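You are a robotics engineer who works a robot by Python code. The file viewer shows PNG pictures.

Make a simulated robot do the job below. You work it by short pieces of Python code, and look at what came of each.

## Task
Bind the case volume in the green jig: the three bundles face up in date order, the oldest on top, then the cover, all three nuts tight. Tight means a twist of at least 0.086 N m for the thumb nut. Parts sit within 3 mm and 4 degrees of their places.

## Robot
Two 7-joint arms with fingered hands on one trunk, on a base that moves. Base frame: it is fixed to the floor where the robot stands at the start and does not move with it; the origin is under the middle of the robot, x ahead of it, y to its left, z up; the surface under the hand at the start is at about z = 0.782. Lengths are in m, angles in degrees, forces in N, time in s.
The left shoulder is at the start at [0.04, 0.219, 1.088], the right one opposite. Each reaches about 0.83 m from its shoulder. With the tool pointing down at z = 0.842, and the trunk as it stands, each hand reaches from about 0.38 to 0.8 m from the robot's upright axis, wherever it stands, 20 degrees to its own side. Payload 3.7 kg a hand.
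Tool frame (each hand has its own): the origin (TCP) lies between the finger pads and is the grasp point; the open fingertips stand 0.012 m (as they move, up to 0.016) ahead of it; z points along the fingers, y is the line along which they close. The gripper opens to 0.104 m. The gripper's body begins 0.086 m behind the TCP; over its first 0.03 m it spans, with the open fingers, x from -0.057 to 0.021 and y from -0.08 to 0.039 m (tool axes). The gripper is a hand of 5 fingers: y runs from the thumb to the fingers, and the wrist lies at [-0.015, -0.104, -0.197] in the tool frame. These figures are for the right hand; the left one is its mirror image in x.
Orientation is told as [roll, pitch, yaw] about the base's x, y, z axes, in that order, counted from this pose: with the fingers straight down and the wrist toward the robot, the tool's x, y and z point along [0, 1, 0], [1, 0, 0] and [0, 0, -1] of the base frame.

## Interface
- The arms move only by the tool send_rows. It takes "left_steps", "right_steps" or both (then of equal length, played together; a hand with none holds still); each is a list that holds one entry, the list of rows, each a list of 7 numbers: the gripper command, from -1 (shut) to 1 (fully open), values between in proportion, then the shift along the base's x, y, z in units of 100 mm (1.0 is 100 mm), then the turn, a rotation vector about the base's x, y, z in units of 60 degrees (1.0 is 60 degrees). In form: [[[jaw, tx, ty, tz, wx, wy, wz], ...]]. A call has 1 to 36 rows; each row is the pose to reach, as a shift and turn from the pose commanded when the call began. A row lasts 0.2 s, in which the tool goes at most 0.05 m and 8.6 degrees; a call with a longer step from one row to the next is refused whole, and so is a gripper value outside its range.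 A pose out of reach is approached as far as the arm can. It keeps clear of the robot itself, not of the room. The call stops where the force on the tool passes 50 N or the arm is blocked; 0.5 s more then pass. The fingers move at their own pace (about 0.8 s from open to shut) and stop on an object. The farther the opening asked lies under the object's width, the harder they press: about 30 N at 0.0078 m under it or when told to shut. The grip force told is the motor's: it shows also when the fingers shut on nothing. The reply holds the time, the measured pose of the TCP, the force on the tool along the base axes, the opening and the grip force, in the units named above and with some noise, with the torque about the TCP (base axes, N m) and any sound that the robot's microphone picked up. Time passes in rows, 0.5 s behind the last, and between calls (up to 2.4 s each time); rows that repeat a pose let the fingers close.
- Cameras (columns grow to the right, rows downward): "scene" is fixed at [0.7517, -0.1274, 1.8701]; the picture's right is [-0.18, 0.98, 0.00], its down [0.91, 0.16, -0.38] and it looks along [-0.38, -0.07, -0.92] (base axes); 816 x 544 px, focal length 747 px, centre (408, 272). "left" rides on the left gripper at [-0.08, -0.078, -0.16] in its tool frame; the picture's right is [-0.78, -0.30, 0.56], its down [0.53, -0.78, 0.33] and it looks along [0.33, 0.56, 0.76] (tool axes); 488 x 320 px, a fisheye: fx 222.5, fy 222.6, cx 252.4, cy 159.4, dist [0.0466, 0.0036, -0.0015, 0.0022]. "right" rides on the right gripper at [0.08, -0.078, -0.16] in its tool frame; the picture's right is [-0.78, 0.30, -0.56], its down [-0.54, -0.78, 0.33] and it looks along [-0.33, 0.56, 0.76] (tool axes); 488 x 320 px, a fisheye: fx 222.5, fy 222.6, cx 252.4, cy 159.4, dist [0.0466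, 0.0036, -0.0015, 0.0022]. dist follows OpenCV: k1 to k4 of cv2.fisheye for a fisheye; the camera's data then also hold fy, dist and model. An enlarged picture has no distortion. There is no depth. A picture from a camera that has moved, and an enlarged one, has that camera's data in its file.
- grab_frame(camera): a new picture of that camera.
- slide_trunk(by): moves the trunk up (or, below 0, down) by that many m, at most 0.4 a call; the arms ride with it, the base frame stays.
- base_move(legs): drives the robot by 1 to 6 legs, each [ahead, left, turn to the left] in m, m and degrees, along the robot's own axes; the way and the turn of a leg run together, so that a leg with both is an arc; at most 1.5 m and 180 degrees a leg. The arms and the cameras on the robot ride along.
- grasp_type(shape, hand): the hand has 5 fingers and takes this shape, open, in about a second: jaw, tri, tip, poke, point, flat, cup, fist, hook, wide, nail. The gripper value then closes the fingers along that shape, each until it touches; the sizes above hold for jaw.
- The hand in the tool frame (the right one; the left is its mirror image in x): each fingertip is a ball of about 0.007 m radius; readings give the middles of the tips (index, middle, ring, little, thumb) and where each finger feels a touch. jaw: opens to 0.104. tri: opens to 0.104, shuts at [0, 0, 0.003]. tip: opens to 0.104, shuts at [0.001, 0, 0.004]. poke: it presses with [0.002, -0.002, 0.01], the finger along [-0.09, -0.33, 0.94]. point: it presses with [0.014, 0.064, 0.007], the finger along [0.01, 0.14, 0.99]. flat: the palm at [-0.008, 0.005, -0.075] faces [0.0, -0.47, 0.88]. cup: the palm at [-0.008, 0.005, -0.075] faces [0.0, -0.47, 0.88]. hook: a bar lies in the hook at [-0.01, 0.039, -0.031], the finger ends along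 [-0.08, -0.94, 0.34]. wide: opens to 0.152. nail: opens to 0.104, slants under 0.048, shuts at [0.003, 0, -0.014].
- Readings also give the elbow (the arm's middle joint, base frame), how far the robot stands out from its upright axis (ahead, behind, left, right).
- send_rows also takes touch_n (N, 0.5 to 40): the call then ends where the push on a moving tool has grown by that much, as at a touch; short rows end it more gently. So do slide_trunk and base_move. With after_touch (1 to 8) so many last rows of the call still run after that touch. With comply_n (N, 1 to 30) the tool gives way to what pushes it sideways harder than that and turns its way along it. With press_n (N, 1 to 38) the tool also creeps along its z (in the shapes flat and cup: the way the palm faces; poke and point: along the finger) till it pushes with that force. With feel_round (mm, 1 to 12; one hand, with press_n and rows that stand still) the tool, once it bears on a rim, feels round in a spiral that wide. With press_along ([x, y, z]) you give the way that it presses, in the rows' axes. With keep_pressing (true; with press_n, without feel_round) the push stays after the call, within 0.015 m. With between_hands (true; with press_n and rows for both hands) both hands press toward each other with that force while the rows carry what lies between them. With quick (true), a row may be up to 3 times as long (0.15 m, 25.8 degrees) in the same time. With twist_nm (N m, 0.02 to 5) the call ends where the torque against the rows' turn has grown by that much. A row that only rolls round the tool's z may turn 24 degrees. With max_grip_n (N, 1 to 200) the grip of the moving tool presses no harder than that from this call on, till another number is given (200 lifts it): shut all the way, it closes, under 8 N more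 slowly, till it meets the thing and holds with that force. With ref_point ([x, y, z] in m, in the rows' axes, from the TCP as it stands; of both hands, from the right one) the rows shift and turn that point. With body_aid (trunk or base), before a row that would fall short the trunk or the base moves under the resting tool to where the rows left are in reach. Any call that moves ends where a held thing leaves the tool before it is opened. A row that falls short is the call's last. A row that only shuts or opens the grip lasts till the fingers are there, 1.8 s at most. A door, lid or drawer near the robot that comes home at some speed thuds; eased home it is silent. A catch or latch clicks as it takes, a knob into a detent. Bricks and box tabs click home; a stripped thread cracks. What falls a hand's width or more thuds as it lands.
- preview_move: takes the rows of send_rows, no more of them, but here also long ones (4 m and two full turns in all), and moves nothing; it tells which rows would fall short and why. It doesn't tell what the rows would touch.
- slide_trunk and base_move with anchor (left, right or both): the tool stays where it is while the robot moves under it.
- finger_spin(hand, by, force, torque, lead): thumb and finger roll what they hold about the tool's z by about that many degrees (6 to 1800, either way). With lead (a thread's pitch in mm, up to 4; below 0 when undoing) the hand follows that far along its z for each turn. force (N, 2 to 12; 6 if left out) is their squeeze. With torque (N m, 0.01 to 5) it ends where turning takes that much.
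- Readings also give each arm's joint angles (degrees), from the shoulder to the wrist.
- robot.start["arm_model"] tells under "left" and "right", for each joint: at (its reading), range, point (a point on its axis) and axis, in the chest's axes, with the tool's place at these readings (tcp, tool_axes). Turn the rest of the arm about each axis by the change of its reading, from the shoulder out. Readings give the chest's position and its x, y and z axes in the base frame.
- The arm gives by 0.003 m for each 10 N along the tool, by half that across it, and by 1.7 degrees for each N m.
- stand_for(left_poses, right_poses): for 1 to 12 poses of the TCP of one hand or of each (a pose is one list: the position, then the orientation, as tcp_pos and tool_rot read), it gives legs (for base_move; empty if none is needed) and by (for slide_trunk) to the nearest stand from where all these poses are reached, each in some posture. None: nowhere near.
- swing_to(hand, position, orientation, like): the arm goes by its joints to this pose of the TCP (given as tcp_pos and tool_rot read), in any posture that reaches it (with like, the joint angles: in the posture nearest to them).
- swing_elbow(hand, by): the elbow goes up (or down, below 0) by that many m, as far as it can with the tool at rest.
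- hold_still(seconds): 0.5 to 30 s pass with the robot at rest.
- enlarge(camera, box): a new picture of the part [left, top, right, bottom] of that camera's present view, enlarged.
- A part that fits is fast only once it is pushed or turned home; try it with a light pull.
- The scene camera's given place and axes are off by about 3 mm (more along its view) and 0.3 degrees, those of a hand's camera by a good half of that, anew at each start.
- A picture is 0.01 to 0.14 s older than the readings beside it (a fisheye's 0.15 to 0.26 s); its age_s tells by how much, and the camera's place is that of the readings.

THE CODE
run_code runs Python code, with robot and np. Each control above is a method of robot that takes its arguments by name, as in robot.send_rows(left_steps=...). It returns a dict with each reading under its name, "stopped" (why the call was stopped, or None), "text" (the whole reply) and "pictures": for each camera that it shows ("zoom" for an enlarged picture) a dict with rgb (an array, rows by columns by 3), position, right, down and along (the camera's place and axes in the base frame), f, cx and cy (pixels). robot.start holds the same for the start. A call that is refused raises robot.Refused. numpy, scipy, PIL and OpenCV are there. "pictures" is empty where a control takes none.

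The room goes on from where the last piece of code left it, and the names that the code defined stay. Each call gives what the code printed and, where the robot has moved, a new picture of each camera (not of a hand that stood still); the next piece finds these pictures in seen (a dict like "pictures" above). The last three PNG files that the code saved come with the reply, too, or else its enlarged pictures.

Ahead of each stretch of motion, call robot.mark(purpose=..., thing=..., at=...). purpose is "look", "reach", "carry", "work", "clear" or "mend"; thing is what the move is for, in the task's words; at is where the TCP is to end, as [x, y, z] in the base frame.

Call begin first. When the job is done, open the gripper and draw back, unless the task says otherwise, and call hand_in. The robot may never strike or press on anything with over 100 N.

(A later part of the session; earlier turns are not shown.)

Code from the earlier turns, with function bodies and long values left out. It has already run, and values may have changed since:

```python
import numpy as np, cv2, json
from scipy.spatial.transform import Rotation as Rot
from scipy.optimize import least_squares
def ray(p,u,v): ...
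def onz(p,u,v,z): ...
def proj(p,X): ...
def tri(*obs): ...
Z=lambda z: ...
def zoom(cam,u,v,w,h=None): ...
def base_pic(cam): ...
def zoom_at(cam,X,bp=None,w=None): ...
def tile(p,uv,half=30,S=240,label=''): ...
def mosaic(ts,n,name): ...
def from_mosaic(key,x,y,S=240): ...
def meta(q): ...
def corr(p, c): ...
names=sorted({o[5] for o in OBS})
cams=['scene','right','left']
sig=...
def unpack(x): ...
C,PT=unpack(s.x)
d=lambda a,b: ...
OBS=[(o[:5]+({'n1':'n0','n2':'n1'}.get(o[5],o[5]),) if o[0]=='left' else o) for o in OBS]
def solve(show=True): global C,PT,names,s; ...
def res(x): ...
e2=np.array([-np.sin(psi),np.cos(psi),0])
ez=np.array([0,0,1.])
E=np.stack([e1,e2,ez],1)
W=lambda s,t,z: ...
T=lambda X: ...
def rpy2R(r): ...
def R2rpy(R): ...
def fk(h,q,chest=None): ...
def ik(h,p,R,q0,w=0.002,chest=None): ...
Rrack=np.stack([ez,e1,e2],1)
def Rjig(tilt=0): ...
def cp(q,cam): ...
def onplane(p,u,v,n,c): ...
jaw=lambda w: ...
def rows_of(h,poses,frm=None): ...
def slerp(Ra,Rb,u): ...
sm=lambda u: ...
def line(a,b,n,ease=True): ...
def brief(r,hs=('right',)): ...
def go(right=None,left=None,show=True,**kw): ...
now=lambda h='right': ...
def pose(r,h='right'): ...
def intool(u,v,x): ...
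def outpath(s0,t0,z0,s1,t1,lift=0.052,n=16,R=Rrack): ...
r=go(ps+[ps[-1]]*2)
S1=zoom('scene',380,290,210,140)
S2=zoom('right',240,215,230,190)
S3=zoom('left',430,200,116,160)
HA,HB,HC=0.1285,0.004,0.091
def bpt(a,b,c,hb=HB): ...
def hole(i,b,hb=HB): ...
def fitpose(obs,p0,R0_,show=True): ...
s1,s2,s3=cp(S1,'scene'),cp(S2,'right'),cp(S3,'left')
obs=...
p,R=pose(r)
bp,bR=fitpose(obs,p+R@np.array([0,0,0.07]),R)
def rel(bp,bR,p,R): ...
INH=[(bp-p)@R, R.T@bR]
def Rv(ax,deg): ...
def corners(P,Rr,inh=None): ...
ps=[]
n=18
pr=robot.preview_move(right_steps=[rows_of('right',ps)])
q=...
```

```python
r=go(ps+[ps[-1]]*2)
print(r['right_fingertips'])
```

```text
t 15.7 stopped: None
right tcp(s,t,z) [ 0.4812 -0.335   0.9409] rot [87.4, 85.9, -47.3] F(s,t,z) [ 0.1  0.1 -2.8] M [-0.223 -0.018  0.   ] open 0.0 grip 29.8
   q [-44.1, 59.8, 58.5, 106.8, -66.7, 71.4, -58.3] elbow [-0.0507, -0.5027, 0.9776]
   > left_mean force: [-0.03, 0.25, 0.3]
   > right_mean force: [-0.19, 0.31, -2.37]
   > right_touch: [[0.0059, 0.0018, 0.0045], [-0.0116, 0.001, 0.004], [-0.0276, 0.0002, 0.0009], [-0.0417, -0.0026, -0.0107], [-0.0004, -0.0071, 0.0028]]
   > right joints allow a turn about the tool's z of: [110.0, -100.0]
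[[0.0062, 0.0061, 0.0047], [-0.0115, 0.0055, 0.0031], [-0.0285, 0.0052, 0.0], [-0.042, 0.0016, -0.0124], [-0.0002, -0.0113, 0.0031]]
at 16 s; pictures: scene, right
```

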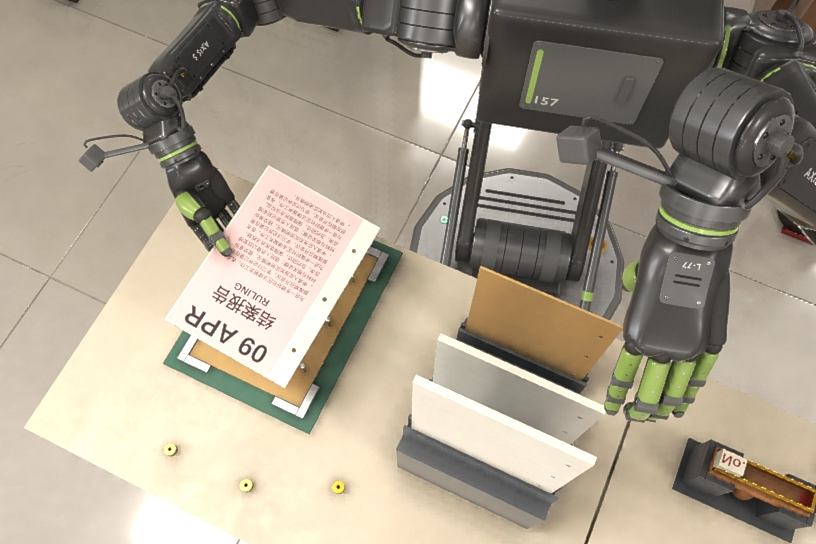

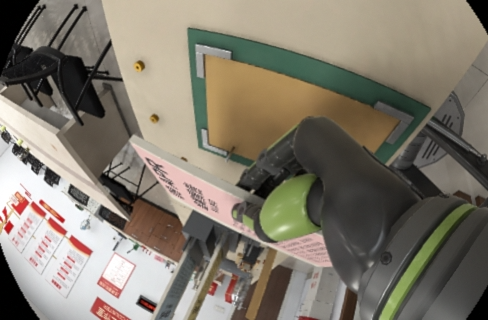

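```python
sc=cp(seen['scene'],'scene'); rc=cp(seen['right'],'right')
p,R=pose(r)
obs=[(sc,268,166,bpt(-1,-1,-1)),(sc,380,225,bpt(-1,-1,1)),(sc,285,387,bpt(1,-1,1)),(sc,165,319,bpt(1,-1,-1)),(sc,353,251,hole(-1,-1)),(sc,324,299,hole(0,-1)),(sc,294,350,hole(1,-1)),(rc,131,140,bpt(1,-1,-1))]
bp,bR=fitpose(obs,p+R@INH[0],R@INH[1]); rel(bp,bR,p,R)
def survey(pts,camlist=('scene','right','left'),name='sv.png',half=None,n=5,S=200):
    global SV; SV=[]; ts=[]
    for cam in camlist:
        b=cp(base_pic(cam),cam)
        for k,X in pts:
            q=zoom_at(cam,X,b)
            if q is None: continue
            qc=cp(q,cam); uv=proj(qc,X)[0]
            dist=np.linalg.norm(X-qc['position'])
            hf=(half or 0.009)*np.linalg.norm(proj(qc,X+0.001*np.cross((X-qc['position'])/dist,qc['down']))[0]-uv)*1000
            SV.append((cam,k,q,uv,hf,S)); ts.append(tile(q,uv,hf,S,f'{len(SV)-1} {cam} {k}'))
    mosaic(ts,n,name)
def pick(i,x,y):
    cam,k,q,uv,hf,S=SV[i]; kk=S/(2*hf)
    return cam,k,q,uv[0]+((x%S)-S/2)/kk,uv[1]+((y%S)-S/2)/kk
LP={'h-':hole(-1,-1),'h0':hole(0,-1),'h+':hole(1,-1),'TS':bpt(1,-1,1),'BS':bpt(-1,-1,1),'TF':bpt(1,-1,-1),'BF':bpt(-1,-1,-1)}
survey([(k,bp+bR@L) for k,L in LP.items()])
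```

```text
res mm [0.6 2.2 0.4 1.  1.7 0.9 0.8 1.2]
centre in tool [-0.0422  0.0056  0.0606] turn in tool deg [ -7.2441 -27.1554   5.5826] tcp in bundle [ 0.0095  0.0004 -0.0734]
at 16 s; pictures: sv.png
```

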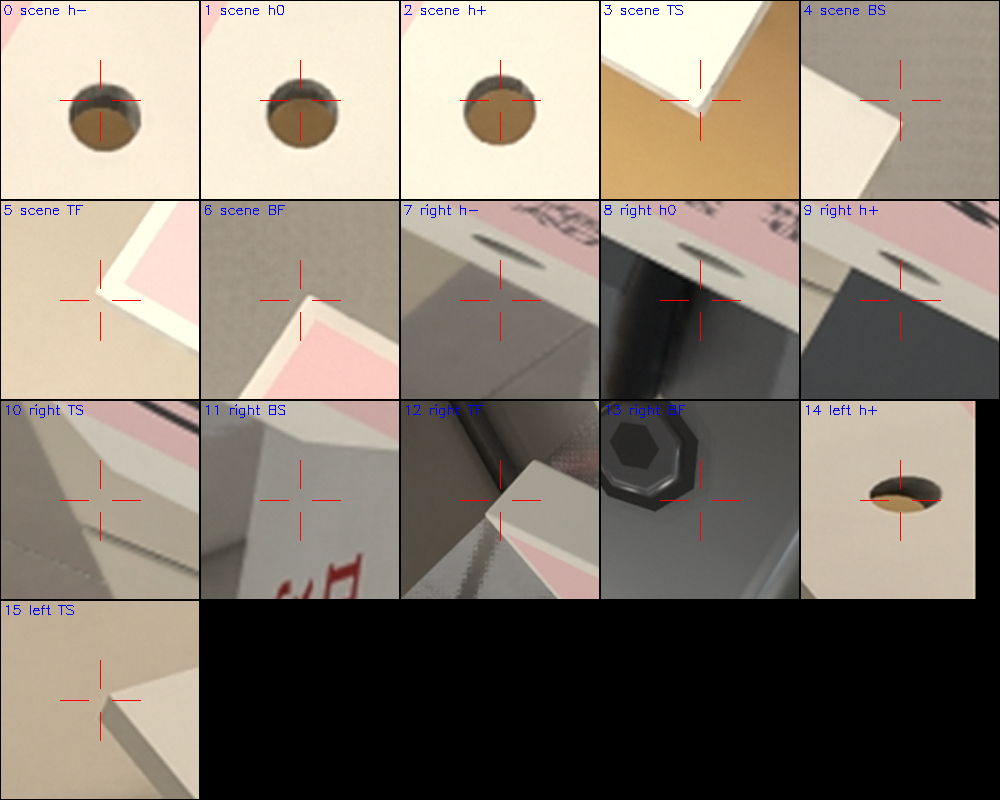

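```python
BO=[]  # body observations: cam, view, meta, u, v, body id, local point
for i,(x,y) in {0:(105,117),1:(302,113),2:(500,110),3:(696,108),4:(903,123),5:(96,292),6:(309,294),7:(509,251),8:(711,259),9:(908,267),10:(113,468),11:(305,442),12:(486,514),14:(906,494),15:(109,694)}.items():
    cam,k,q,u,v=pick(i,x,y); BO.append((cam,cam+('0' if cam=='scene' else '1'),meta(q),u,v,'b1',LP[k]))
BODY={'b1':(bp,bR)}
survey([(k,PT[k]) for k in ('p0','p1','p2','n0','n1','n2','bbNR','bbFR','bbFL','yelR','covR')],camlist=('right','left'),half=0.012)
```

```text
at 16 s; pictures: sv.png
```

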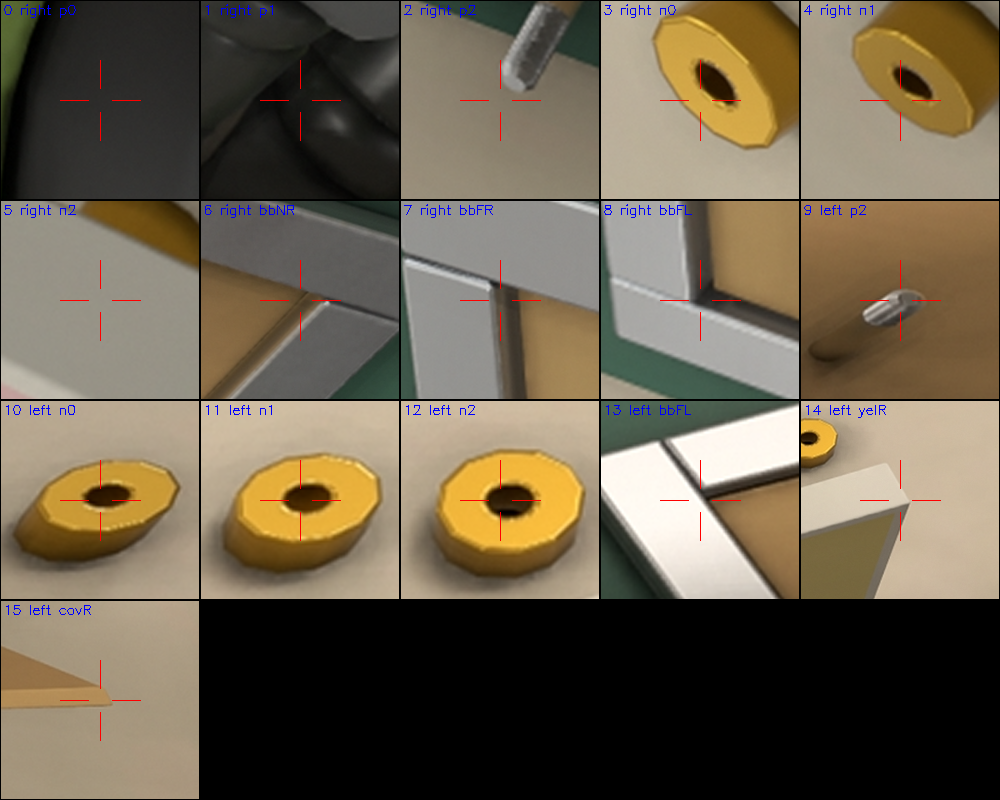

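```python
def addobs(d_,tag):
    for i,(x,y) in d_.items():
        cam,k,q,u,v=pick(i,x,y); OBS.append((cam,cam+('0' if cam=='scene' else tag),meta(q),u,v,k))
addobs({2:(514,83),3:(715,83),4:(912,82),8:(712,290),9:(907,299),10:(107,496),11:(307,497),12:(510,501),13:(710,498),14:(910,503),15:(113,705)},'1')
VC={}; DIM=np.zeros(4)
def solve2(show=True):
    global C,PT,VC,BODY,DIM,names,COV,IDX
    names=sorted({o[5] for o in OBS}); views=sorted({o[1] for o in OBS+BO if o[0]!='scene'}); bods=sorted({o[5] for o in BO})
    vs=np.array([.0006]*3+[np.radians(.1)]*3)
    allo=OBS+BO
    Rc=np.array([np.stack([o[2]['right'],o[2]['down'],o[2]['along']],1) for o in allo],float)
    U,_,Vt=np.linalg.svd(Rc); Rc=U@Vt
    Oc=np.array([o[2]['position'] for o in allo],float)
    Dc=np.array([[(o[3]-o[2]['cx'])/o[2]['f'],(o[4]-o[2]['cy'])/o[2]['f'],1] for o in allo]); Dc/=np.linalg.norm(Dc,axis=1)[:,None]
    ci=np.array([cams.index(o[0]) for o in allo]); vi=np.array([views.index(o[1]) if o[0]!='scene' else len(views) for o in allo])
    pi=np.array([names.index(o[5]) for o in OBS]); bi=np.array([bods.index(o[5]) for o in BO]); BL=np.array([o[6] for o in BO])
    BR=np.array([BODY[b][1] for b in bods])
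    sg=np.array([0.0005 if o[5].startswith('bb') else (0.00015 if o[0]=='scene' else 0.00022) for o in allo])
    SG=np.array([sig[c] for c in cams])
    n0=18; n1=n0+6*len(views); n2=n1+3*len(names); n3=n2+6*len(bods)
    ish=np.abs(BL[:,2]-0.076)<1e-6
    def f(x,full=False):
        Cc=x[:18].reshape(3,6)*SG; V=np.vstack([x[n0:n1].reshape(-1,6)*vs,np.zeros(6)]); P=x[n1:n2].reshape(-1,3); B=x[n2:n3].reshape(-1,6); dm=x[n3:]
        c=Cc[ci]+V[vi]
        O=Oc+np.einsum('nij,nj->ni',Rc,c[:,:3]); D=np.einsum('nij,nj->ni',Rc,Rot.from_rotvec(c[:,3:]).apply(Dc))
        Rb=Rot.from_rotvec(B[:,3:]).as_matrix()@BR
        L=BL.copy(); L[ish,2]+=dm[0]*1e-3; L[~ish,0]*=1+dm[1]*1e-3/HA; L[~ish,2]*=1+dm[2]*1e-3/HC
        X=np.vstack([P[pi],B[bi,:3]+np.einsum('nij,nj->ni',Rb[bi],L)])
        w=X-O; e=(w-D*np.sum(w*D,1)[:,None])/sg[:,None]
        Pd=dict(zip(names,P)); ex=[]
        for grp in (['p0','p1','p2'],['n0','n1','n2'],['bbNR','bbNL','bbFL','bbFR'],['covR','covL'],['pinkR','pinkL'],['yelR','yelL'],['bluR','bluL']):
            m=np.mean([Pd[g][2] for g in grp]); ex+=[(Pd[g][2]-m)/0.00015 for g in grp]
        dd=lambda a,b:np.linalg.norm(Pd[a]-Pd[b])
        ex+=[(dd('p0','p2')-0.16)/0.0001,(dd('bluR','bluL')-0.182)/0.0004]+list((Pd['p0']+Pd['p2']-2*Pd['p1'])/0.0001)
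        if full: return Cc,V,Pd,B,Rb,dm,e*sg[:,None]*1000
        return np.concatenate([e.ravel(),x[:n1],ex,dm/np.array([1,.5,.3])])
    x0=np.concatenate([np.zeros(n1)]+[PT[n] for n in names]+[np.concatenate([BODY[b][0],np.zeros(3)]) for b in bods]+[np.zeros(3)])
    s=least_squares(f,x0,x_scale='jac',loss='soft_l1',f_scale=2.0)
    Cc,V,PT,B,Rb,DIM,e=f(s.x,True)
    C=dict(zip(cams,Cc)); VC=dict(zip(views,V)); BODY={**BODY,**{b:(B[i,:3],Rb[i]) for i,b in enumerate(bods)}}
    if show:
        print('cost',round(s.cost,1),'dims',DIM)
        for c in cams: print(c,C[c][:3]*1000,np.degrees(C[c][3:]))
        for v in views[-4:]: print(v,VC[v][:3]*1000,np.degrees(VC[v][3:]))
        for n in('p0','p1','p2','n0','n1','n2','bbFL','yelR','bluR','covR'): print(n,T(PT[n]))
        en=np.linalg.norm(e,axis=1); print('worst',[(allo[i][1],allo[i][5],i,round(en[i],2)) for i in np.argsort(-en)[:5]])
solve2()
def report(b,r,hb=HB):
    bp,bR=BODY[b]; p,R=pose(r); rel(bp,bR,p,R)
    for i,pn in zip((-1,0,1),('p0','p1','p2')):
        L=hole(i,1,hb)+[0,0,DIM[0]*1e-3]; print('hole underside',i,T(bp+bR@L),' minus post top mm',(T(bp+bR@L)-T(PT[pn]))*1000)
    a_,c_=T(bR[:,0]),T(bR[:,2]); print('yaw',np.degrees(np.arctan2(a_[1],a_[0])),'top end up',np.degrees(np.arcsin(a_[2])),'spine down',-np.degrees(np.arcsin(c_[2])))
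report('b1',r)
```

```text
cost 15.5 dims [-0.0881 -0.1281 -0.226 ]
scene [ 0.4509 -1.7287 -2.5173] [ 0.3608  0.0337 -0.0922]
right [0.1528 1.5687 1.7046] [0.0116 0.1001 0.1181]
left [0.1002 1.6827 0.3805] [ 0.0191 -0.2281  0.0645]
left0 [ 0.3732  0.4089 -0.4109] [-0.0191 -0.0276 -0.0544]
left1 [-0.3605 -0.2214  0.4616] [ 0.025  -0.0325  0.0772]
right0 [-0.0135 -0.1113  0.4845] [0.0044 0.0034 0.0468]
right1 [ 0.0304  0.2778 -0.2859] [-0.0008  0.0266 -0.011 ]
p0 [ 0.3932 -0.1959  0.8226]
p1 [ 0.4732 -0.1958  0.8226]
p2 [ 0.5532 -0.1956  0.8226]
n0 [ 0.7374 -0.316   0.7897]
n1 [ 0.7343 -0.1923  0.7897]
n2 [ 0.6812 -0.0738  0.7897]
bbFL [ 0.6046 -0.1781  0.7871]
yelR [ 0.5235 -0.0027  1.1342]
bluR [ 0.5856 -0.0027  1.1793]
covR [ 0.3962 -0.0028  1.0438]
worst [('scene0', 'bbFL', np.int64(8), np.float64(0.46)), ('right1', 'bbFL', np.int64(42), np.float64(0.43)), ('right0', 'bbFL', np.int64(23), np.float64(0.42)), ('left1', 'p2', np.int64(43), np.float64(0.33)), ('scene0', 'bbFR', np.int64(9), np.float64(0.3))]
centre in tool [-0.0422  0.0055  0.0613] turn in tool deg [ -8.8263 -27.0629   4.8282] tcp in bundle [ 0.0094  0.0029 -0.0739]
hole underside -1 [ 0.3994 -0.1823  0.9202]  minus post top mm [ 6.1901 13.6287 97.605 ]
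hole underside 0 [ 0.4791 -0.187   0.9159]  minus post top mm [ 5.9247  8.809  93.2954]
hole underside 1 [ 0.5589 -0.1917  0.9116]  minus post top mm [ 5.6755  3.9774 88.9799]
yaw -3.372786242663944 top end up -3.1034201889864796 spine down 9.406118236058866
at 16 s; pictures: none, as the robot has not moved
```

```python
def Btarget(tilt,dz,hb=HB,off=(0,0)):
    # bundle pose with the middle hole's underside dz over the middle post's top
    ax=PT['p2']-PT['p0']; ax[2]=0; ax/=np.linalg.norm(ax); ay=np.cross(ez,ax)
    Rb=Rv(ax,-tilt)@np.stack([ax,-ez,ay],1)
    return PT['p1']+ez*dz+ax*off[0]+ay*off[1]-Rb@hole(0,1,hb),Rb
def hand_for(bt,bnow,hnow):
    D=bt[1]@bnow[1].T
    return bt[0]+D@(hnow[0]-bnow[0]),D@hnow[1]
LOW={'midPIP':(-0.011,0.050,-0.033),'midDIP':(-0.011,0.035,-0.006),'ringPIP':(-0.03,0.047,-0.037),'littlePIP':(-0.048,0.042,-0.046),'knuckle':(-0.011,0.043,-0.08),'lknuckle':(-0.05,0.036,-0.088)}
# check on the closed outline from the earlier scene picture
pp,RR=np.array([0.4004,-0.3072,1.0146]),rpy2R([89.7,0.1,-14.9]); s1=cp(S1,'scene')
for nm,(u,v,x) in dict(idxtip=(160,190,0.0055),idxPIP=(27,155,0.016),midPIP=(22,226,-0.003),midPIPout=(28,266,-0.02),midDIPout=(118,252,-0.02)).items():
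    print(nm,(onplane(s1,u,v,RR[:,0],RR[:,0]@pp+x)-pp)@RR)
for tilt,dz in((9,0.008),(9,-0.007),(11,-0.012)):
    P,Rr=hand_for(Btarget(tilt,dz),BODY['b1'],now())
    print(tilt,dz,T(P),R2rpy(Rr),{k:T(P+Rr@np.array(v)).round(3).tolist() for k,v in LOW.items()})
P,Rr=hand_for(Btarget(9,0.008),BODY['b1'],now())
ps=line(now(),(P,Rr,-1.0),9)
r=go(ps+[ps[-1]]*2)
def predict(b,hold,hnew):
    D=hnew[1]@hold[1].T
    return hnew[0]+D@(BODY[b][0]-hold[0]),D@BODY[b][1]
BODY['b2']=Btarget(9,0.008); bp,bR=BODY['b2']
survey([(k,bp+bR@L) for k,L in LP.items()])
```

```text
idxtip [0.0055 0.0108 0.0066]
idxPIP [ 0.016   0.0216 -0.034 ]
midPIP [-0.003   0.0381 -0.03  ]
midPIPout [-0.02    0.0446 -0.0271]
midDIPout [-0.02    0.0277 -0.003 ]
9 0.008 [ 0.4837 -0.3436  0.8542] [105.0449  83.1817 -26.3653] {'midPIP': [0.465, -0.369, 0.802], 'midDIP': [0.475, -0.345, 0.818], 'ringPIP': [0.446, -0.364, 0.803], 'littlePIP': [0.425, -0.364, 0.806], 'knuckle': [0.443, -0.411, 0.808], 'lknuckle': [0.404, -0.401, 0.81]}
9 -0.007 [ 0.4837 -0.3436  0.8392] [105.0449  83.1817 -26.3653] {'midPIP': [0.465, -0.369, 0.787], 'midDIP': [0.475, -0.345, 0.803], 'ringPIP': [0.446, -0.364, 0.788], 'littlePIP': [0.425, -0.364, 0.791], 'knuckle': [0.443, -0.411, 0.793], 'lknuckle': [0.404, -0.401, 0.795]}
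11 -0.012 [ 0.4837 -0.3427  0.8394] [ 89.8272  82.5179 -41.4662] {'midPIP': [0.465, -0.37, 0.788], 'midDIP': [0.475, -0.345, 0.803], 'ringPIP': [0.446, -0.365, 0.789], 'littlePIP': [0.425, -0.365, 0.791], 'knuckle': [0.443, -0.412, 0.795], 'lknuckle': [0.404, -0.401, 0.797]}
t 18.0 stopped: None
right tcp(s,t,z) [ 0.4814 -0.3425  0.8539] rot [105.3, 83.1, -25.9] F(s,t,z) [-0.1 -0.1 -3.5] M [-0.21  -0.066  0.01 ] open 0.0 grip 30.4
   q [-39.5, 56.6, 43.1, 97.7, -64.9, 66.2, -77.8] elbow [-0.0529, -0.4908, 0.9519]
   > left_mean force: [0.09, 0.24, 0.08]
   > right_mean force: [0.14, -0.33, -2.86]
   > right_touch: [[0.0057, 0.0017, 0.0046], [-0.0095, 0.0008, 0.0037], [-0.0269, 0.0003, 0.0009], [-0.0418, -0.0038, -0.0121], [-0.0013, -0.006, 0.0022]]
   > right joints allow a turn about the tool's z of: [90.0, -90.0]
at 18 s; pictures: scene, right, sv.png
```

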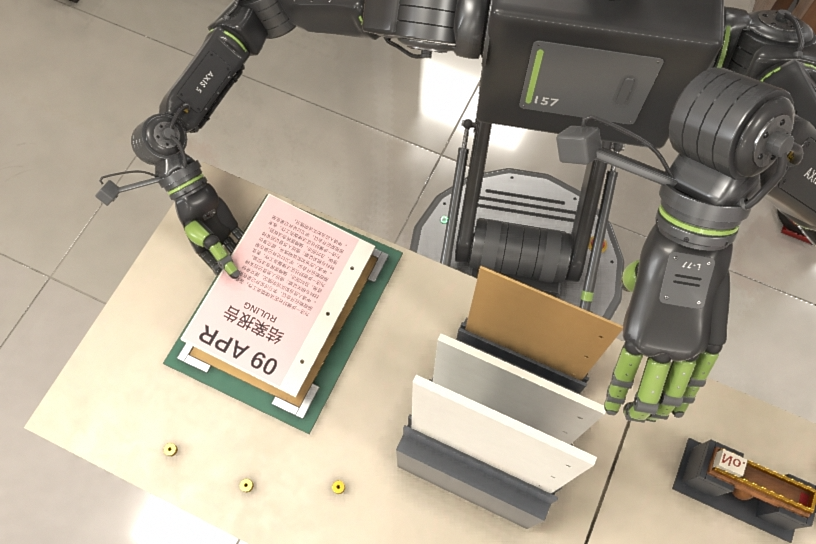

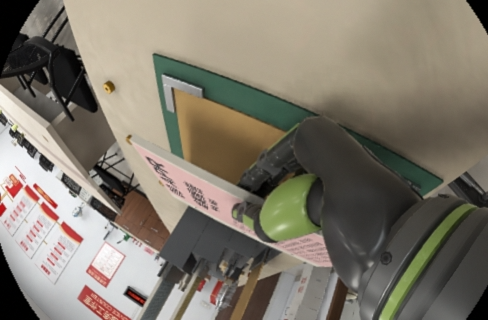

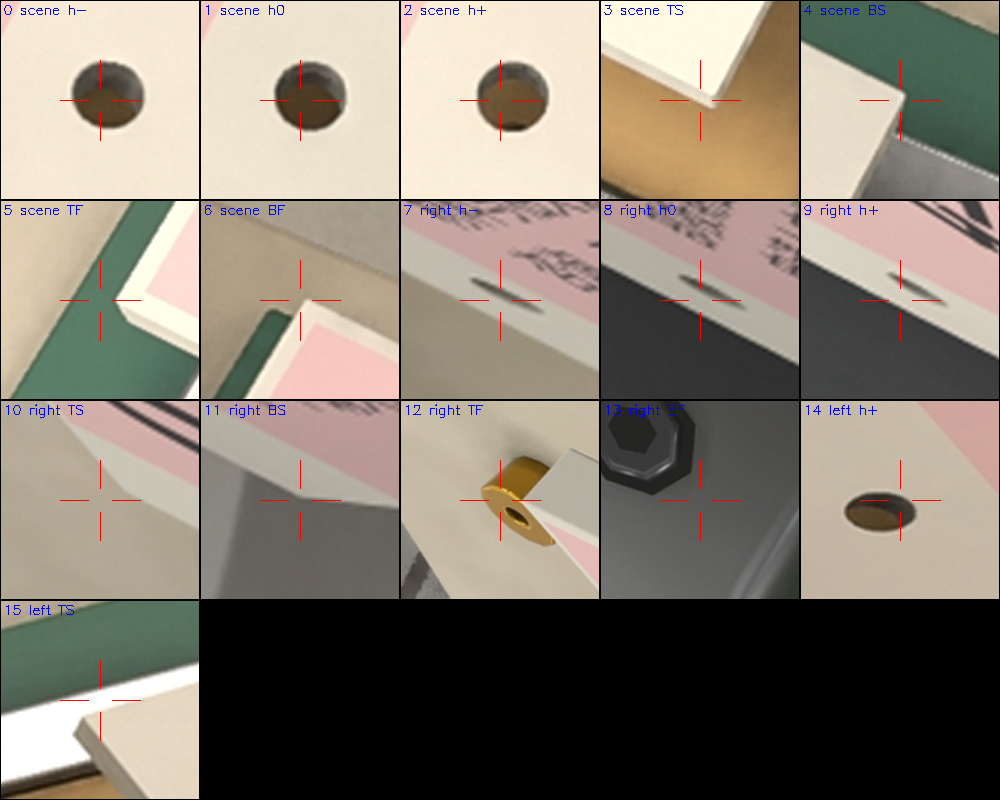

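```python
def addbody(d_,tag,b,LPd=None):
    for i,(x,y) in d_.items():
        cam,k,q,u,v=pick(i,x,y); BO.append((cam,cam+('0' if cam=='scene' else tag),meta(q),u,v,b,(LPd or LP)[k]))
addbody({0:(108,95),1:(311,96),2:(512,96),3:(712,96),4:(906,96),5:(116,300),6:(306,299),7:(507,295),8:(712,292),9:(916,288),10:(125,492),11:(303,497),12:(523,501),14:(880,512),15:(84,717)},'2','b2')
def darkblob(i,rel_=0.6):
    cam,k,q,uv,hf,S=SV[i]; kk=S/(2*hf)
    M=np.array([[kk,0,S/2-kk*uv[0]],[0,kk,S/2-kk*uv[1]]])
    t=cv2.warpAffine(q['rgb'],M,(S,S),flags=cv2.INTER_CUBIC,borderMode=cv2.BORDER_REPLICATE).astype(float)
    g=t[...,0]; ref=np.percentile(g[S//4:3*S//4,S//4:3*S//4],75)
    n,lab,st,ce=cv2.connectedComponentsWithStats((g<ref*rel_).astype(np.uint8))
    best=None
    for j in range(1,n):
        x,y,w,h,A=st[j]
        if A<60 or x==0 or y==0 or x+w>=S or y+h>=S: continue
        dd=np.linalg.norm(ce[j]-S/2)
        if best is None or dd<best[0]: best=(dd,j)
    if best is None: return None
    hull=cv2.convexHull(np.argwhere(lab==best[1])[:,::-1].astype(np.int32)); m=cv2.moments(hull)
    return m['m10']/m['m00'],m['m01']/m['m00']
survey([(k,PT[k]) for k in ('n0','n1','n2')],camlist=('right','left'),half=0.012)
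for i in range(len(SV)): print(i,SV[i][:2],darkblob(i,0.5))
```

```text
0 ('right', 'n0') (97.9986837775584, 110.80487002303389)
1 ('right', 'n1') (100.62131147540984, 110.50382513661201)
2 ('right', 'n2') (105.07413793103449, 108.76264367816091)
3 ('left', 'n0') (91.19461556011862, 102.82067077344284)
4 ('left', 'n1') (90.28, 101.79878787878788)
5 ('left', 'n2') (89.4647291581389, 100.50306999590667)
at 18 s; pictures: sv.png
```

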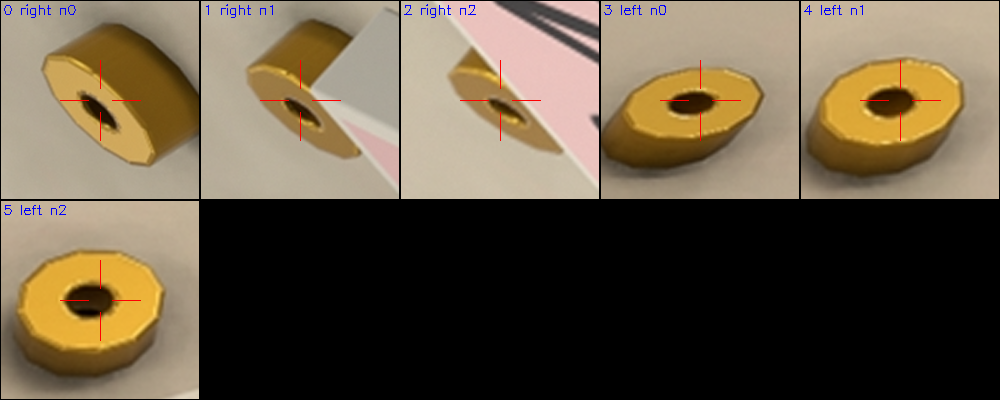

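```python
addobs({i:darkblob(i,0.5) for i in range(len(SV))},'2')
solve2(); report('b2',r)
```

```text
cost 27.0 dims [-0.0425 -0.191  -0.156 ]
scene [ 0.7283 -1.5758 -2.6017] [ 0.3623  0.0236 -0.1268]
right [0.5777 1.3649 1.4901] [-0.0023  0.0414  0.1452]
left [-0.0925  1.4773  0.2465] [-0.0279 -0.2118  0.0232]
left2 [ 0.1748 -0.0317 -0.1733] [-0.0418  0.0526 -0.0384]
right0 [-0.0627 -0.1953  0.6027] [0.0454 0.0294 0.0025]
right1 [-0.4439  0.4331  0.1439] [-0.059   0.0325 -0.0425]
right2 [ 0.6079 -0.073  -0.5886] [ 0.0116 -0.05    0.0881]
p0 [ 0.3934 -0.1957  0.823 ]
p1 [ 0.4734 -0.1955  0.823 ]
p2 [ 0.5534 -0.1953  0.823 ]
n0 [ 0.7376 -0.3156  0.7901]
n1 [ 0.7345 -0.1918  0.7901]
n2 [ 0.6813 -0.0734  0.7901]
bbFL [ 0.6048 -0.1778  0.7875]
yelR [ 0.5236 -0.0024  1.1345]
bluR [ 0.5857 -0.0024  1.1796]
covR [ 0.3964 -0.0026  1.0441]
worst [('right1', 'bbFL', np.int64(42), np.float64(0.47)), ('scene0', 'bbFL', np.int64(8), np.float64(0.47)), ('right2', 'b2', np.int64(80), np.float64(0.44)), ('right0', 'bbFL', np.int64(23), np.float64(0.41)), ('right2', 'n2', np.int64(52), np.float64(0.38))]
centre in tool [-0.0411  0.0059  0.0611] turn in tool deg [ -9.2258 -27.0478   5.2469] tcp in bundle [ 0.0085  0.0028 -0.0733]
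hole underside -1 [ 0.3923 -0.1955  0.8299]  minus post top mm [-1.1073  0.1704  6.908 ]
hole underside 0 [ 0.4723 -0.1953  0.8293]  minus post top mm [-1.1153  0.2088  6.3476]
hole underside 1 [ 0.5523 -0.1951  0.8287]  minus post top mm [-1.1064  0.236   5.7802]
yaw 0.1509632688928837 top end up -0.40828875630186834 spine down 9.060109692141841
at 18 s; pictures: none, as the robot has not moved
```

```python
h0=now(); b0=BODY['b2']
seq=[(9.0,0.005),(9.0,0.003),(9.0,0.0005),(9.2,-0.002),(9.5,-0.005),(9.8,-0.008),(10,-0.011)]
ps=[(*hand_for(Btarget(tl,dz),b0,h0),-1.0) for tl,dz in seq]
print(T(ps[-1][0]))
r=go(ps+[ps[-1]]*2,touch_n=4)
BODY['b3']=Btarget(10,-0.011); bp,bR=BODY['b3']
survey([(k,bp+bR@L) for k,L in LP.items()])
```

```text
[ 0.4846 -0.3435  0.8394]
t 20.2 stopped: None
right tcp(s,t,z) [ 0.4836 -0.3425  0.84  ] rot [100.1, 82.7, -31.5] F(s,t,z) [-0.5  0.1 -2.6] M [-0.189 -0.029  0.   ] open 0.0 grip 30.4
   q [-38.7, 56.1, 40.8, 96.9, -65.9, 64.8, -79.3] elbow [-0.0541, -0.4879, 0.9475]
   > left_mean force: [-0.08, 0.16, 0.16]
   > right_mean force: [0.32, 0.02, -2.88]
   > right_touch: [[0.0059, 0.0019, 0.0053], [-0.0096, 0.0009, 0.0044], [-0.0276, -0.0004, 0.0004], [-0.0417, -0.0026, -0.0118], [-0.0003, -0.0066, 0.002]]
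   > right joints allow a turn about the tool's z of: [90.0, -80.0]
at 20 s; pictures: scene, right, sv.png
```

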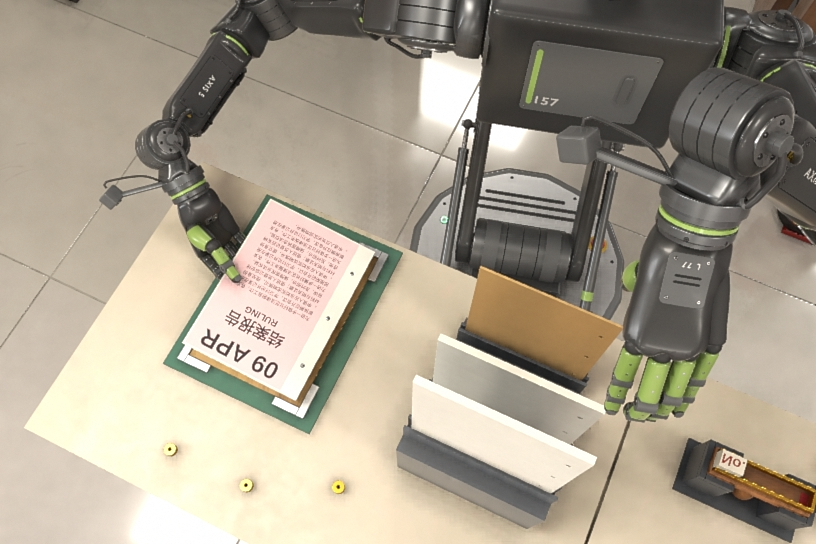

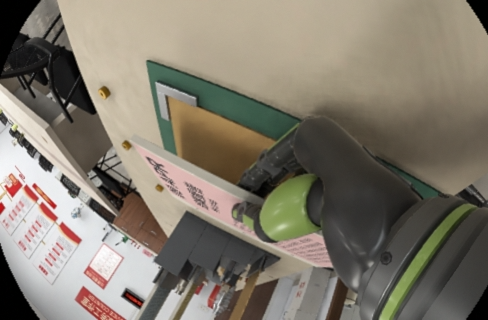

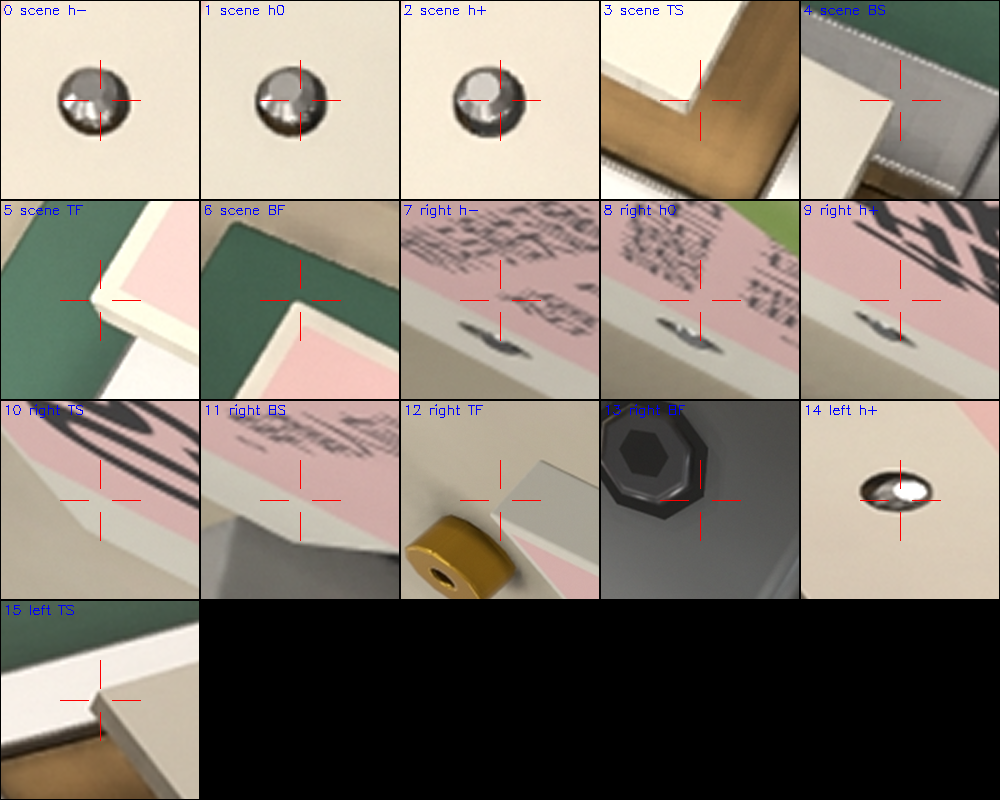

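```python
def fing(w):
    # middle finger in the tool frame at opening w: tip centre, and joint centres with radii
    ty=w/2+0.007
    tip=np.array([-0.011,ty,0.004])
    pipy=np.interp(ty,[0.005,0.022,0.037,0.059],[0.035,0.046,0.053,0.059]); dipy=np.interp(ty,[0.005,0.022,0.037,0.059],[0.020,0.036,0.048,0.065]); dipz=np.interp(ty,[0.005,0.022,0.059],[-0.004,-0.006,-0.012])
    pts=[(tip,0.008),(np.array([-0.011,pipy,-0.033]),0.010),(np.array([-0.011,dipy,dipz]),0.009),(np.array([0.006,ty,0.004]),0.008),(np.array([0.006,min(ty+0.007,0.06),-0.011]),0.009),
         (np.array([-0.028,ty+0.001,0.0]),0.008),(np.array([-0.029,pipy-0.002,-0.036]),0.010),(np.array([-0.029,dipy-0.001,dipz-0.004]),0.009),(np.array([-0.043,ty+0.002,-0.015]),0.008),(np.array([-0.011,0.033,-0.08]),0.011)]
    return tip,pts
def release_path(h0,floor,w1=0.08,pitch=15,n=8,back=0.048,nb=6,clear=0.003):
    P0,R0h,_=h0; tip0=P0+R0h@fing(0.0)[0]; ps=[]
    ax=R0h[:,0].copy()
    for i in range(1,n+1):
        u=sm(i/n); w=0.006+(w1-0.006)*(i-1)/(n-1)
        Rr=Rv(ax,-pitch*u)@R0h
        tip,pts=fing(w)
        drop=max(-(Rr@(c-tip))[2]+rad for c,rad in pts)
        ztip=floor+clear+drop
        X=tip0.copy(); X[2]=ztip if i>1 else max(ztip,tip0[2]-0.002)
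        ps.append((X-Rr@tip,Rr,jaw(w)))
    a=ps[-1]
    ps+=line(a,(a[0]-e2*back,a[1],a[2]),nb)
    return ps
print(E.T@now()[1])
ps=release_path(now(),0.7875)
for P,Rr,g in ps: print(T(P),round(g,2),T(P+Rr@fing((g+1)*0.052)[0]),round(np.degrees(np.arcsin(-Rr[2,2])),1))
print(robot.preview_move(right_steps=[rows_of('right',ps)])['text'])
```

```text
[[ 0.8864  0.1234  0.4463]
 [-0.4449 -0.0401  0.8947]
 [ 0.1283 -0.9915  0.0194]]
[ 0.4842 -0.3432  0.8405] -0.88 [ 0.4775 -0.3353  0.8292] -0.5
[ 0.4838 -0.3426  0.8428] -0.68 [ 0.4775 -0.3353  0.8261] 1.2
[ 0.4836 -0.3414  0.8446] -0.48 [ 0.4775 -0.3353  0.8226] 3.6
[ 0.4837 -0.3396  0.8454] -0.27 [ 0.4775 -0.3353  0.8181] 6.3
[ 0.4841 -0.3375  0.8459] -0.07 [ 0.4775 -0.3353  0.8134] 9.1
[ 0.4845 -0.335   0.8466] 0.13 [ 0.4775 -0.3353  0.809 ] 11.4
[ 0.485  -0.3327  0.8491] 0.34 [ 0.4775 -0.3353  0.8065] 13.1
[ 0.4852 -0.3309  0.8526] 0.54 [ 0.4775 -0.3353  0.805 ] 13.8
[ 0.4852 -0.3344  0.8526] 0.54 [ 0.4775 -0.3388  0.805 ] 13.8
[ 0.4852 -0.3433  0.8526] 0.54 [ 0.4775 -0.3477  0.805 ] 13.8
[ 0.4852 -0.3549  0.8526] 0.54 [ 0.4775 -0.3593  0.805 ] 13.8
[ 0.4852 -0.3664  0.8526] 0.54 [ 0.4775 -0.3708  0.805 ] 13.8
[ 0.4852 -0.3753  0.8526] 0.54 [ 0.4775 -0.3797  0.805 ] 13.8
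[ 0.4852 -0.3789  0.8526] 0.54 [ 0.4775 -0.3833  0.805 ] 13.8
every row is in reach
right fingertips at the last pose, as now bent (base frame): [[0.378, -0.491, 0.847], [0.365, -0.482, 0.846], [0.351, -0.473, 0.845], [0.331, -0.471, 0.85], [0.374, -0.484, 0.863]]
at 20 s; pictures: scene
```

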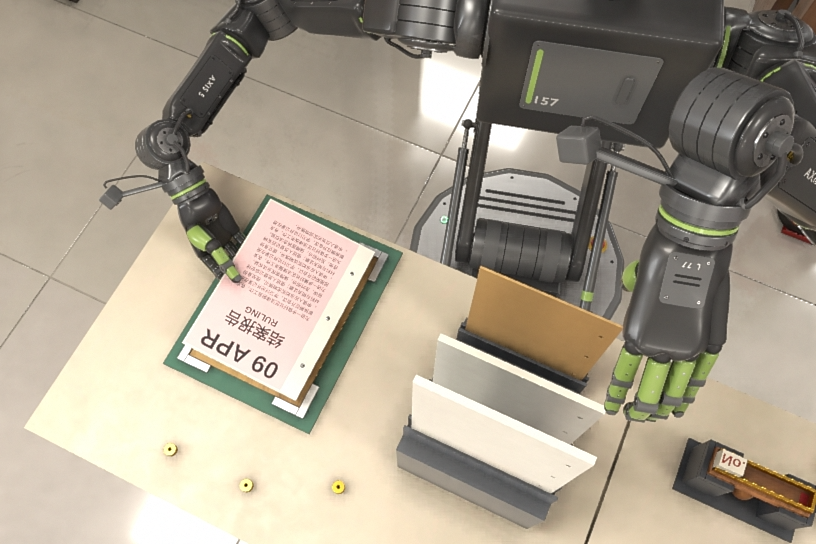

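```python
def release_path(h0,floor,w1=0.08,pitch=15,n=8,back=0.048,nb=6,clear=0.003,xz=0.055,tipback=0.0):
    P0,R0h,_=h0; tip0=P0+R0h@fing(0.0)[0]; ps=[]
    R1=Rv(R0h[:,0],-pitch)@R0h
    angs=np.linspace(-15,15,301); zz=[(Rv(R1[:,2],a_)@R1)[2,0] for a_ in angs]
    R1=Rv(R1[:,2],angs[np.argmin(np.abs(np.array(zz)-xz))])@R1
    for i in range(1,n+1):
        u=sm(i/n); w=0.006+(w1-0.006)*(i-1)/(n-1)
        Rr=slerp(R0h,R1,u)
        tip,pts=fing(w)
        drop=max(-(Rr@(c-tip))[2]+rad for c,rad in pts)
        ztip=floor+clear+drop
        X=tip0-e2*tipback*u; X[2]=ztip if i>1 else max(ztip,tip0[2]-0.002)
        ps.append((X-Rr@tip,Rr,jaw(w)))
    a=ps[-1]
    ps+=line(a,(a[0]-e2*back,a[1],a[2]),nb)
    return ps
ps=release_path(now(),0.7875)
print([round(float(q[0][2]),4) for q in ps])
robot.mark(purpose='clear',thing='09 APR bundle',at=[float(a) for a in ps[-1][0]])
r=go(ps)
print(r['right_fingertips'])
V=zoom('scene',285,315,300,260)
```

```text
[0.8404, 0.8425, 0.8443, 0.8452, 0.8457, 0.8463, 0.8483, 0.8518, 0.8518, 0.8518, 0.8518, 0.8518, 0.8518, 0.8518]
t 23.5 stopped: None
right tcp(s,t,z) [ 0.486  -0.3804  0.8539] rot [13.3, 76.0, -119.5] F(s,t,z) [-0.6  0.8  0.3] M [-0.024 -0.027 -0.03 ] open 0.0803 grip 0.1
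   q [-46.5, 65.0, 49.8, 96.2, -72.8, 71.3, -66.7] elbow [-0.0391, -0.5113, 0.9953]
   > right joints allow a turn about the tool's z of: [70.0, -90.0]
[[0.0066, 0.0467, 0.004], [-0.0104, 0.0487, 0.0031], [-0.0279, 0.0465, 0.0002], [-0.0424, 0.0475, -0.014], [0.0005, -0.0472, 0.003]]
at 23 s; pictures: scene, right, 185_zoom.png
```

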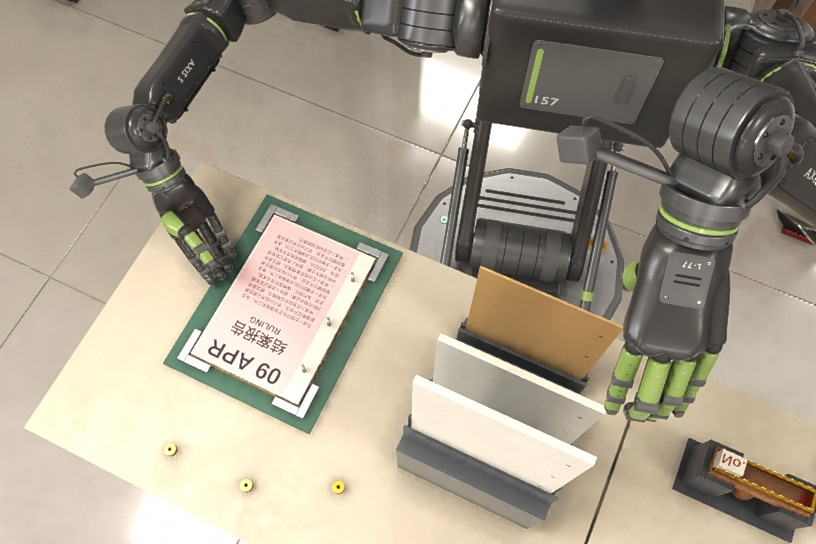

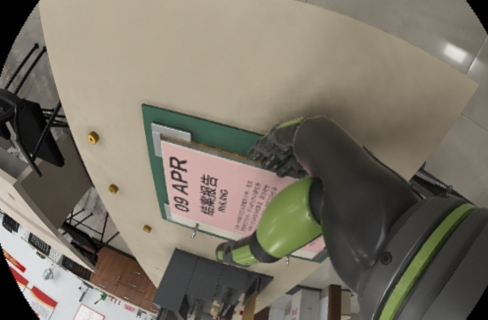

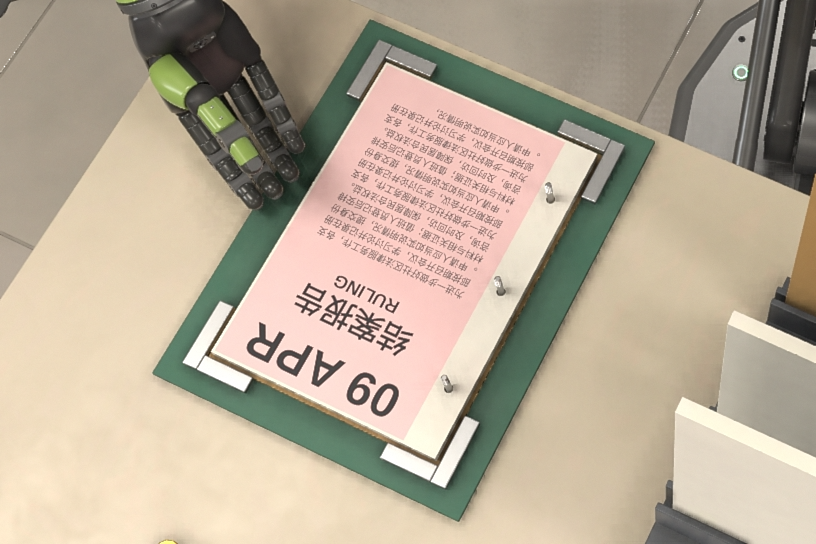

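```python
BODY['s1']=Btarget(0,PT['bbFL'][2]-PT['p1'][2]); bp,bR=BODY['s1']
survey([(k,bp+bR@LP[k]) for k in('TS','BS','TF','BF')]+[(k,PT[k]) for k in('p0','p1','p2','n0','n1','n2')],camlist=('scene','right'))
```

```text
at 23 s; pictures: sv.png
```

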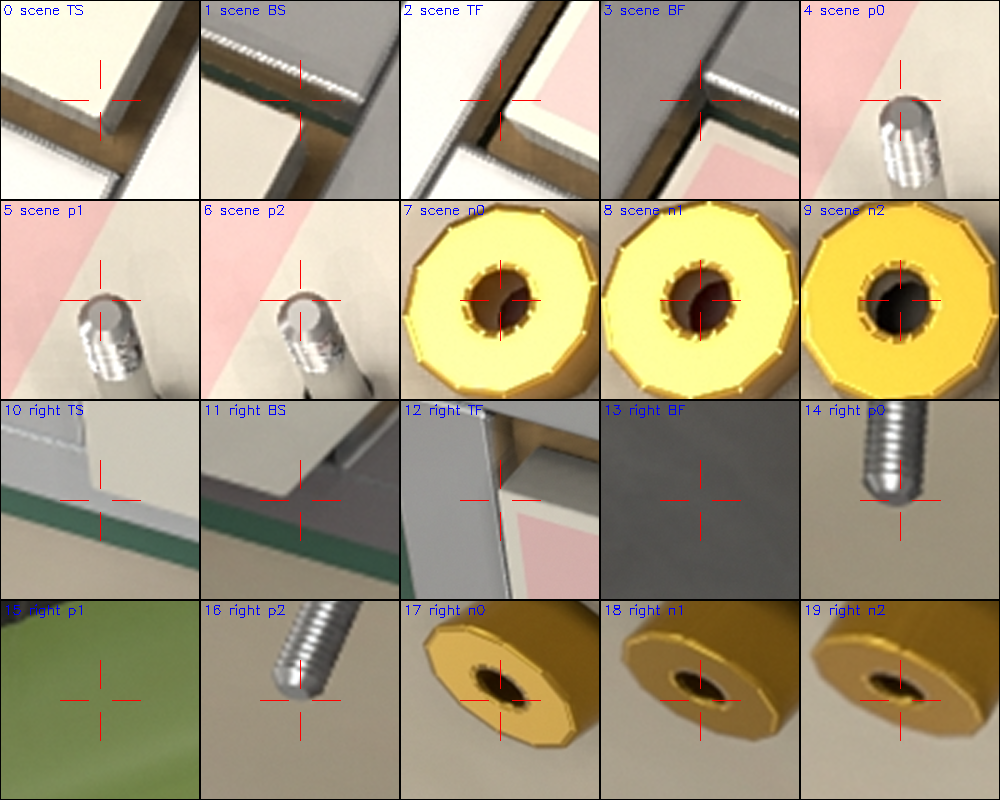

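```python
POST={}
def setposts(d_):
    for i,(x,y) in d_.items():
        cam,k,q,u,v=pick(i,x,y); POST[k]=onz(cp(q,cam),u,v,PT[k][2]); print(k,T(POST[k]))
setposts({4:(907,115),5:(105,315),6:(304,315)})
def Btarget(tilt,dz,hb=HB,off=(0,0)):
    ax=POST['p2']-POST['p0']; ax[2]=0; ax/=np.linalg.norm(ax); ay=np.cross(ez,ax)
    Rb=Rv(ax,-tilt)@np.stack([ax,-ez,ay],1)
    mid=(POST['p0']+POST['p1']+POST['p2'])/3
    return mid+ez*dz+ax*off[0]+ay*off[1]-Rb@hole(0,1,hb),Rb
def bez(P,u):
    P=[np.array(a,float) for a in P]
    while len(P)>1: P=[a+(b-a)*u for a,b in zip(P[:-1],P[1:])]
    return P[0]
def trap(u,a=0.25):
    u=float(np.clip(u,0,1)); v=1/(1-a)
    return v*u*u/(2*a) if u<a else (1-v*(1-u)**2/(2*a) if u>1-a else v*(u-a/2))
def check(ps,frm=None):
    a=frm or now(); dp=[];da=[]
    for b in ps:
        dp.append(np.linalg.norm(b[0]-a[0])); da.append(np.degrees(Rot.from_matrix(b[1]@a[1].T).magnitude())); a=b
    print('rows',len(ps),'max step',round(max(dp),4),round(max(da),2))
Rg=Rv(e2,-8)@Rrack
def reach_rack(h0,G,Rg,n=22,w=0.036,lead=0.12):
    ps=[]
    for i in range(1,n+1):
        u=i/n
        P=bez([h0[0],h0[0]+ez*lead,G-e2*0.2,G],trap(u,0.3))
        ps.append((P,slerp(h0[1],Rg,trap(u/0.82)),h0[2]+(jaw(w)-h0[2])*sm(u/0.7)))
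    ps[-1]=(G,Rg,jaw(0.026))
    return ps
def carry_rack(G,Rg,Pend,Rend,n1=11,n2=15,lift=0.052,tout=-0.19):
    g=T(G); pe=T(Pend); ps=[]; N=n1+n2
    for i in range(1,N+1):
        ut=trap((i-2.5)/(N-6.5),0.25)
        t_=g[1]+(pe[1]-g[1])*ut
        ps.append([t_,i])
    i0=next(i for t_,i in ps if t_<tout+0.02)
    out=[]
    for t_,i in ps:
        v=trap((i-i0)/(N-i0),0.25)
        z=g[2]+lift*sm(i/5.5); z=z+(pe[2]-g[2]-lift)*sm((i-i0-1)/(N-i0-1))
        out.append((W(g[0]+(pe[0]-g[0])*v,t_,z),slerp(Rg,Rend,v),-1.0))
    return out
Gb=W(0.5915,0.0276,1.091)
ps=reach_rack(now(),Gb,Rg); check(ps)
Rh=Rv(e2,86)@Rrack
ps2=carry_rack(Gb,Rg,W(0.513,-0.333,0.93),Rh,n2=18); check(ps2,ps[-1])
for P,Rr,g in ps+ps2: print(T(P),round(np.degrees(Rot.from_matrix(Rr@Rrack.T).magnitude())),round(g,2))
print(robot.preview_move(right_steps=[rows_of('right',(ps+ps2)[1::2]+[ps2[-1],(W(0.513,-0.333,0.845),Rh,-1)])])['text'])
```

```text
p0 [ 0.3945 -0.1944  0.823 ]
p1 [ 0.4745 -0.1944  0.823 ]
p2 [ 0.5545 -0.1943  0.823 ]
rows 22 max step 0.0391 7.53
rows 29 max step 0.0292 8.95
[ 0.4883 -0.3807  0.8535] 94 0.53
[ 0.4884 -0.3804  0.8588] 91 0.5
[ 0.4889 -0.3795  0.8677] 87 0.45
[ 0.4901 -0.3769  0.88  ] 81 0.4
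[ 0.4926 -0.3716  0.8958] 74 0.33
[ 0.4969 -0.3623  0.9148] 66 0.25
[ 0.5033 -0.3476  0.9365] 59 0.17
[ 0.5113 -0.3286  0.958 ] 51 0.09
[ 0.5202 -0.3061  0.9787] 44 0.01
[ 0.5299 -0.2802  0.9982] 36 -0.07
[ 0.5399 -0.2515  1.0164] 29 -0.14
[ 0.5499 -0.2203  1.033 ] 21 -0.2
[ 0.5595 -0.1869  1.048 ] 14 -0.25
[ 0.5685 -0.1517  1.061 ] 7 -0.29
[ 0.5765 -0.115   1.072 ] 3 -0.31
[ 0.5829 -0.0782  1.0804] 5 -0.31
[ 0.5872 -0.0462  1.0858] 7 -0.31
[ 0.5897 -0.0197  1.0888] 8 -0.31
[0.5909 0.001  1.0903] 8 -0.31
[0.5914 0.0158 1.0909] 8 -0.31
[0.5915 0.0246 1.091 ] 8 -0.31
[0.5915 0.0276 1.091 ] 8 -0.5
[0.5915 0.0276 1.0955] 8 -1.0
[0.5915 0.0276 1.1066] 8 -1.0
[0.5915 0.0271 1.1205] 8 -1.0
[0.5915 0.0233 1.1335] 8 -1.0
[0.5915 0.0157 1.1418] 8 -1.0
[0.5915 0.0043 1.143 ] 8 -1.0
[ 0.5915 -0.0109  1.143 ] 8 -1.0
[ 0.5915 -0.0299  1.143 ] 8 -1.0
[ 0.5915 -0.0512  1.143 ] 8 -1.0
[ 0.5915 -0.0726  1.143 ] 8 -1.0
[ 0.5915 -0.0939  1.143 ] 8 -1.0
[ 0.5915 -0.1153  1.143 ] 8 -1.0
[ 0.5915 -0.1367  1.143 ] 8 -1.0
[ 0.5915 -0.158   1.143 ] 8 -1.0
[ 0.5915 -0.1794  1.143 ] 8 -1.0
[ 0.5904 -0.2008  1.143 ] 7 -1.0
[ 0.5872 -0.2221  1.1394] 3 -1.0
[ 0.5819 -0.2435  1.1294] 4 -1.0
[ 0.5747 -0.2649  1.1142] 12 -1.0
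[ 0.5672 -0.2855  1.0949] 21 -1.0
[ 0.5597 -0.3026  1.0727] 30 -1.0
[ 0.5523 -0.3159  1.0488] 39 -1.0
[ 0.5448 -0.3254  1.0242] 48 -1.0
[ 0.5373 -0.3311  1.0003] 57 -1.0
[ 0.5298 -0.333   0.9781] 66 -1.0
[ 0.5226 -0.333   0.9588] 74 -1.0
[ 0.5173 -0.333   0.9436] 81 -1.0
[ 0.5141 -0.333   0.9336] 85 -1.0
[ 0.513 -0.333  0.93 ] 86 -1.0
every row is in reach
right fingertips at the last pose, as now bent (base frame): [[0.42, -0.45, 0.799], [0.404, -0.447, 0.797], [0.387, -0.446, 0.797], [0.369, -0.456, 0.796], [0.407, -0.448, 0.894]]
at 23 s; pictures: scene
```

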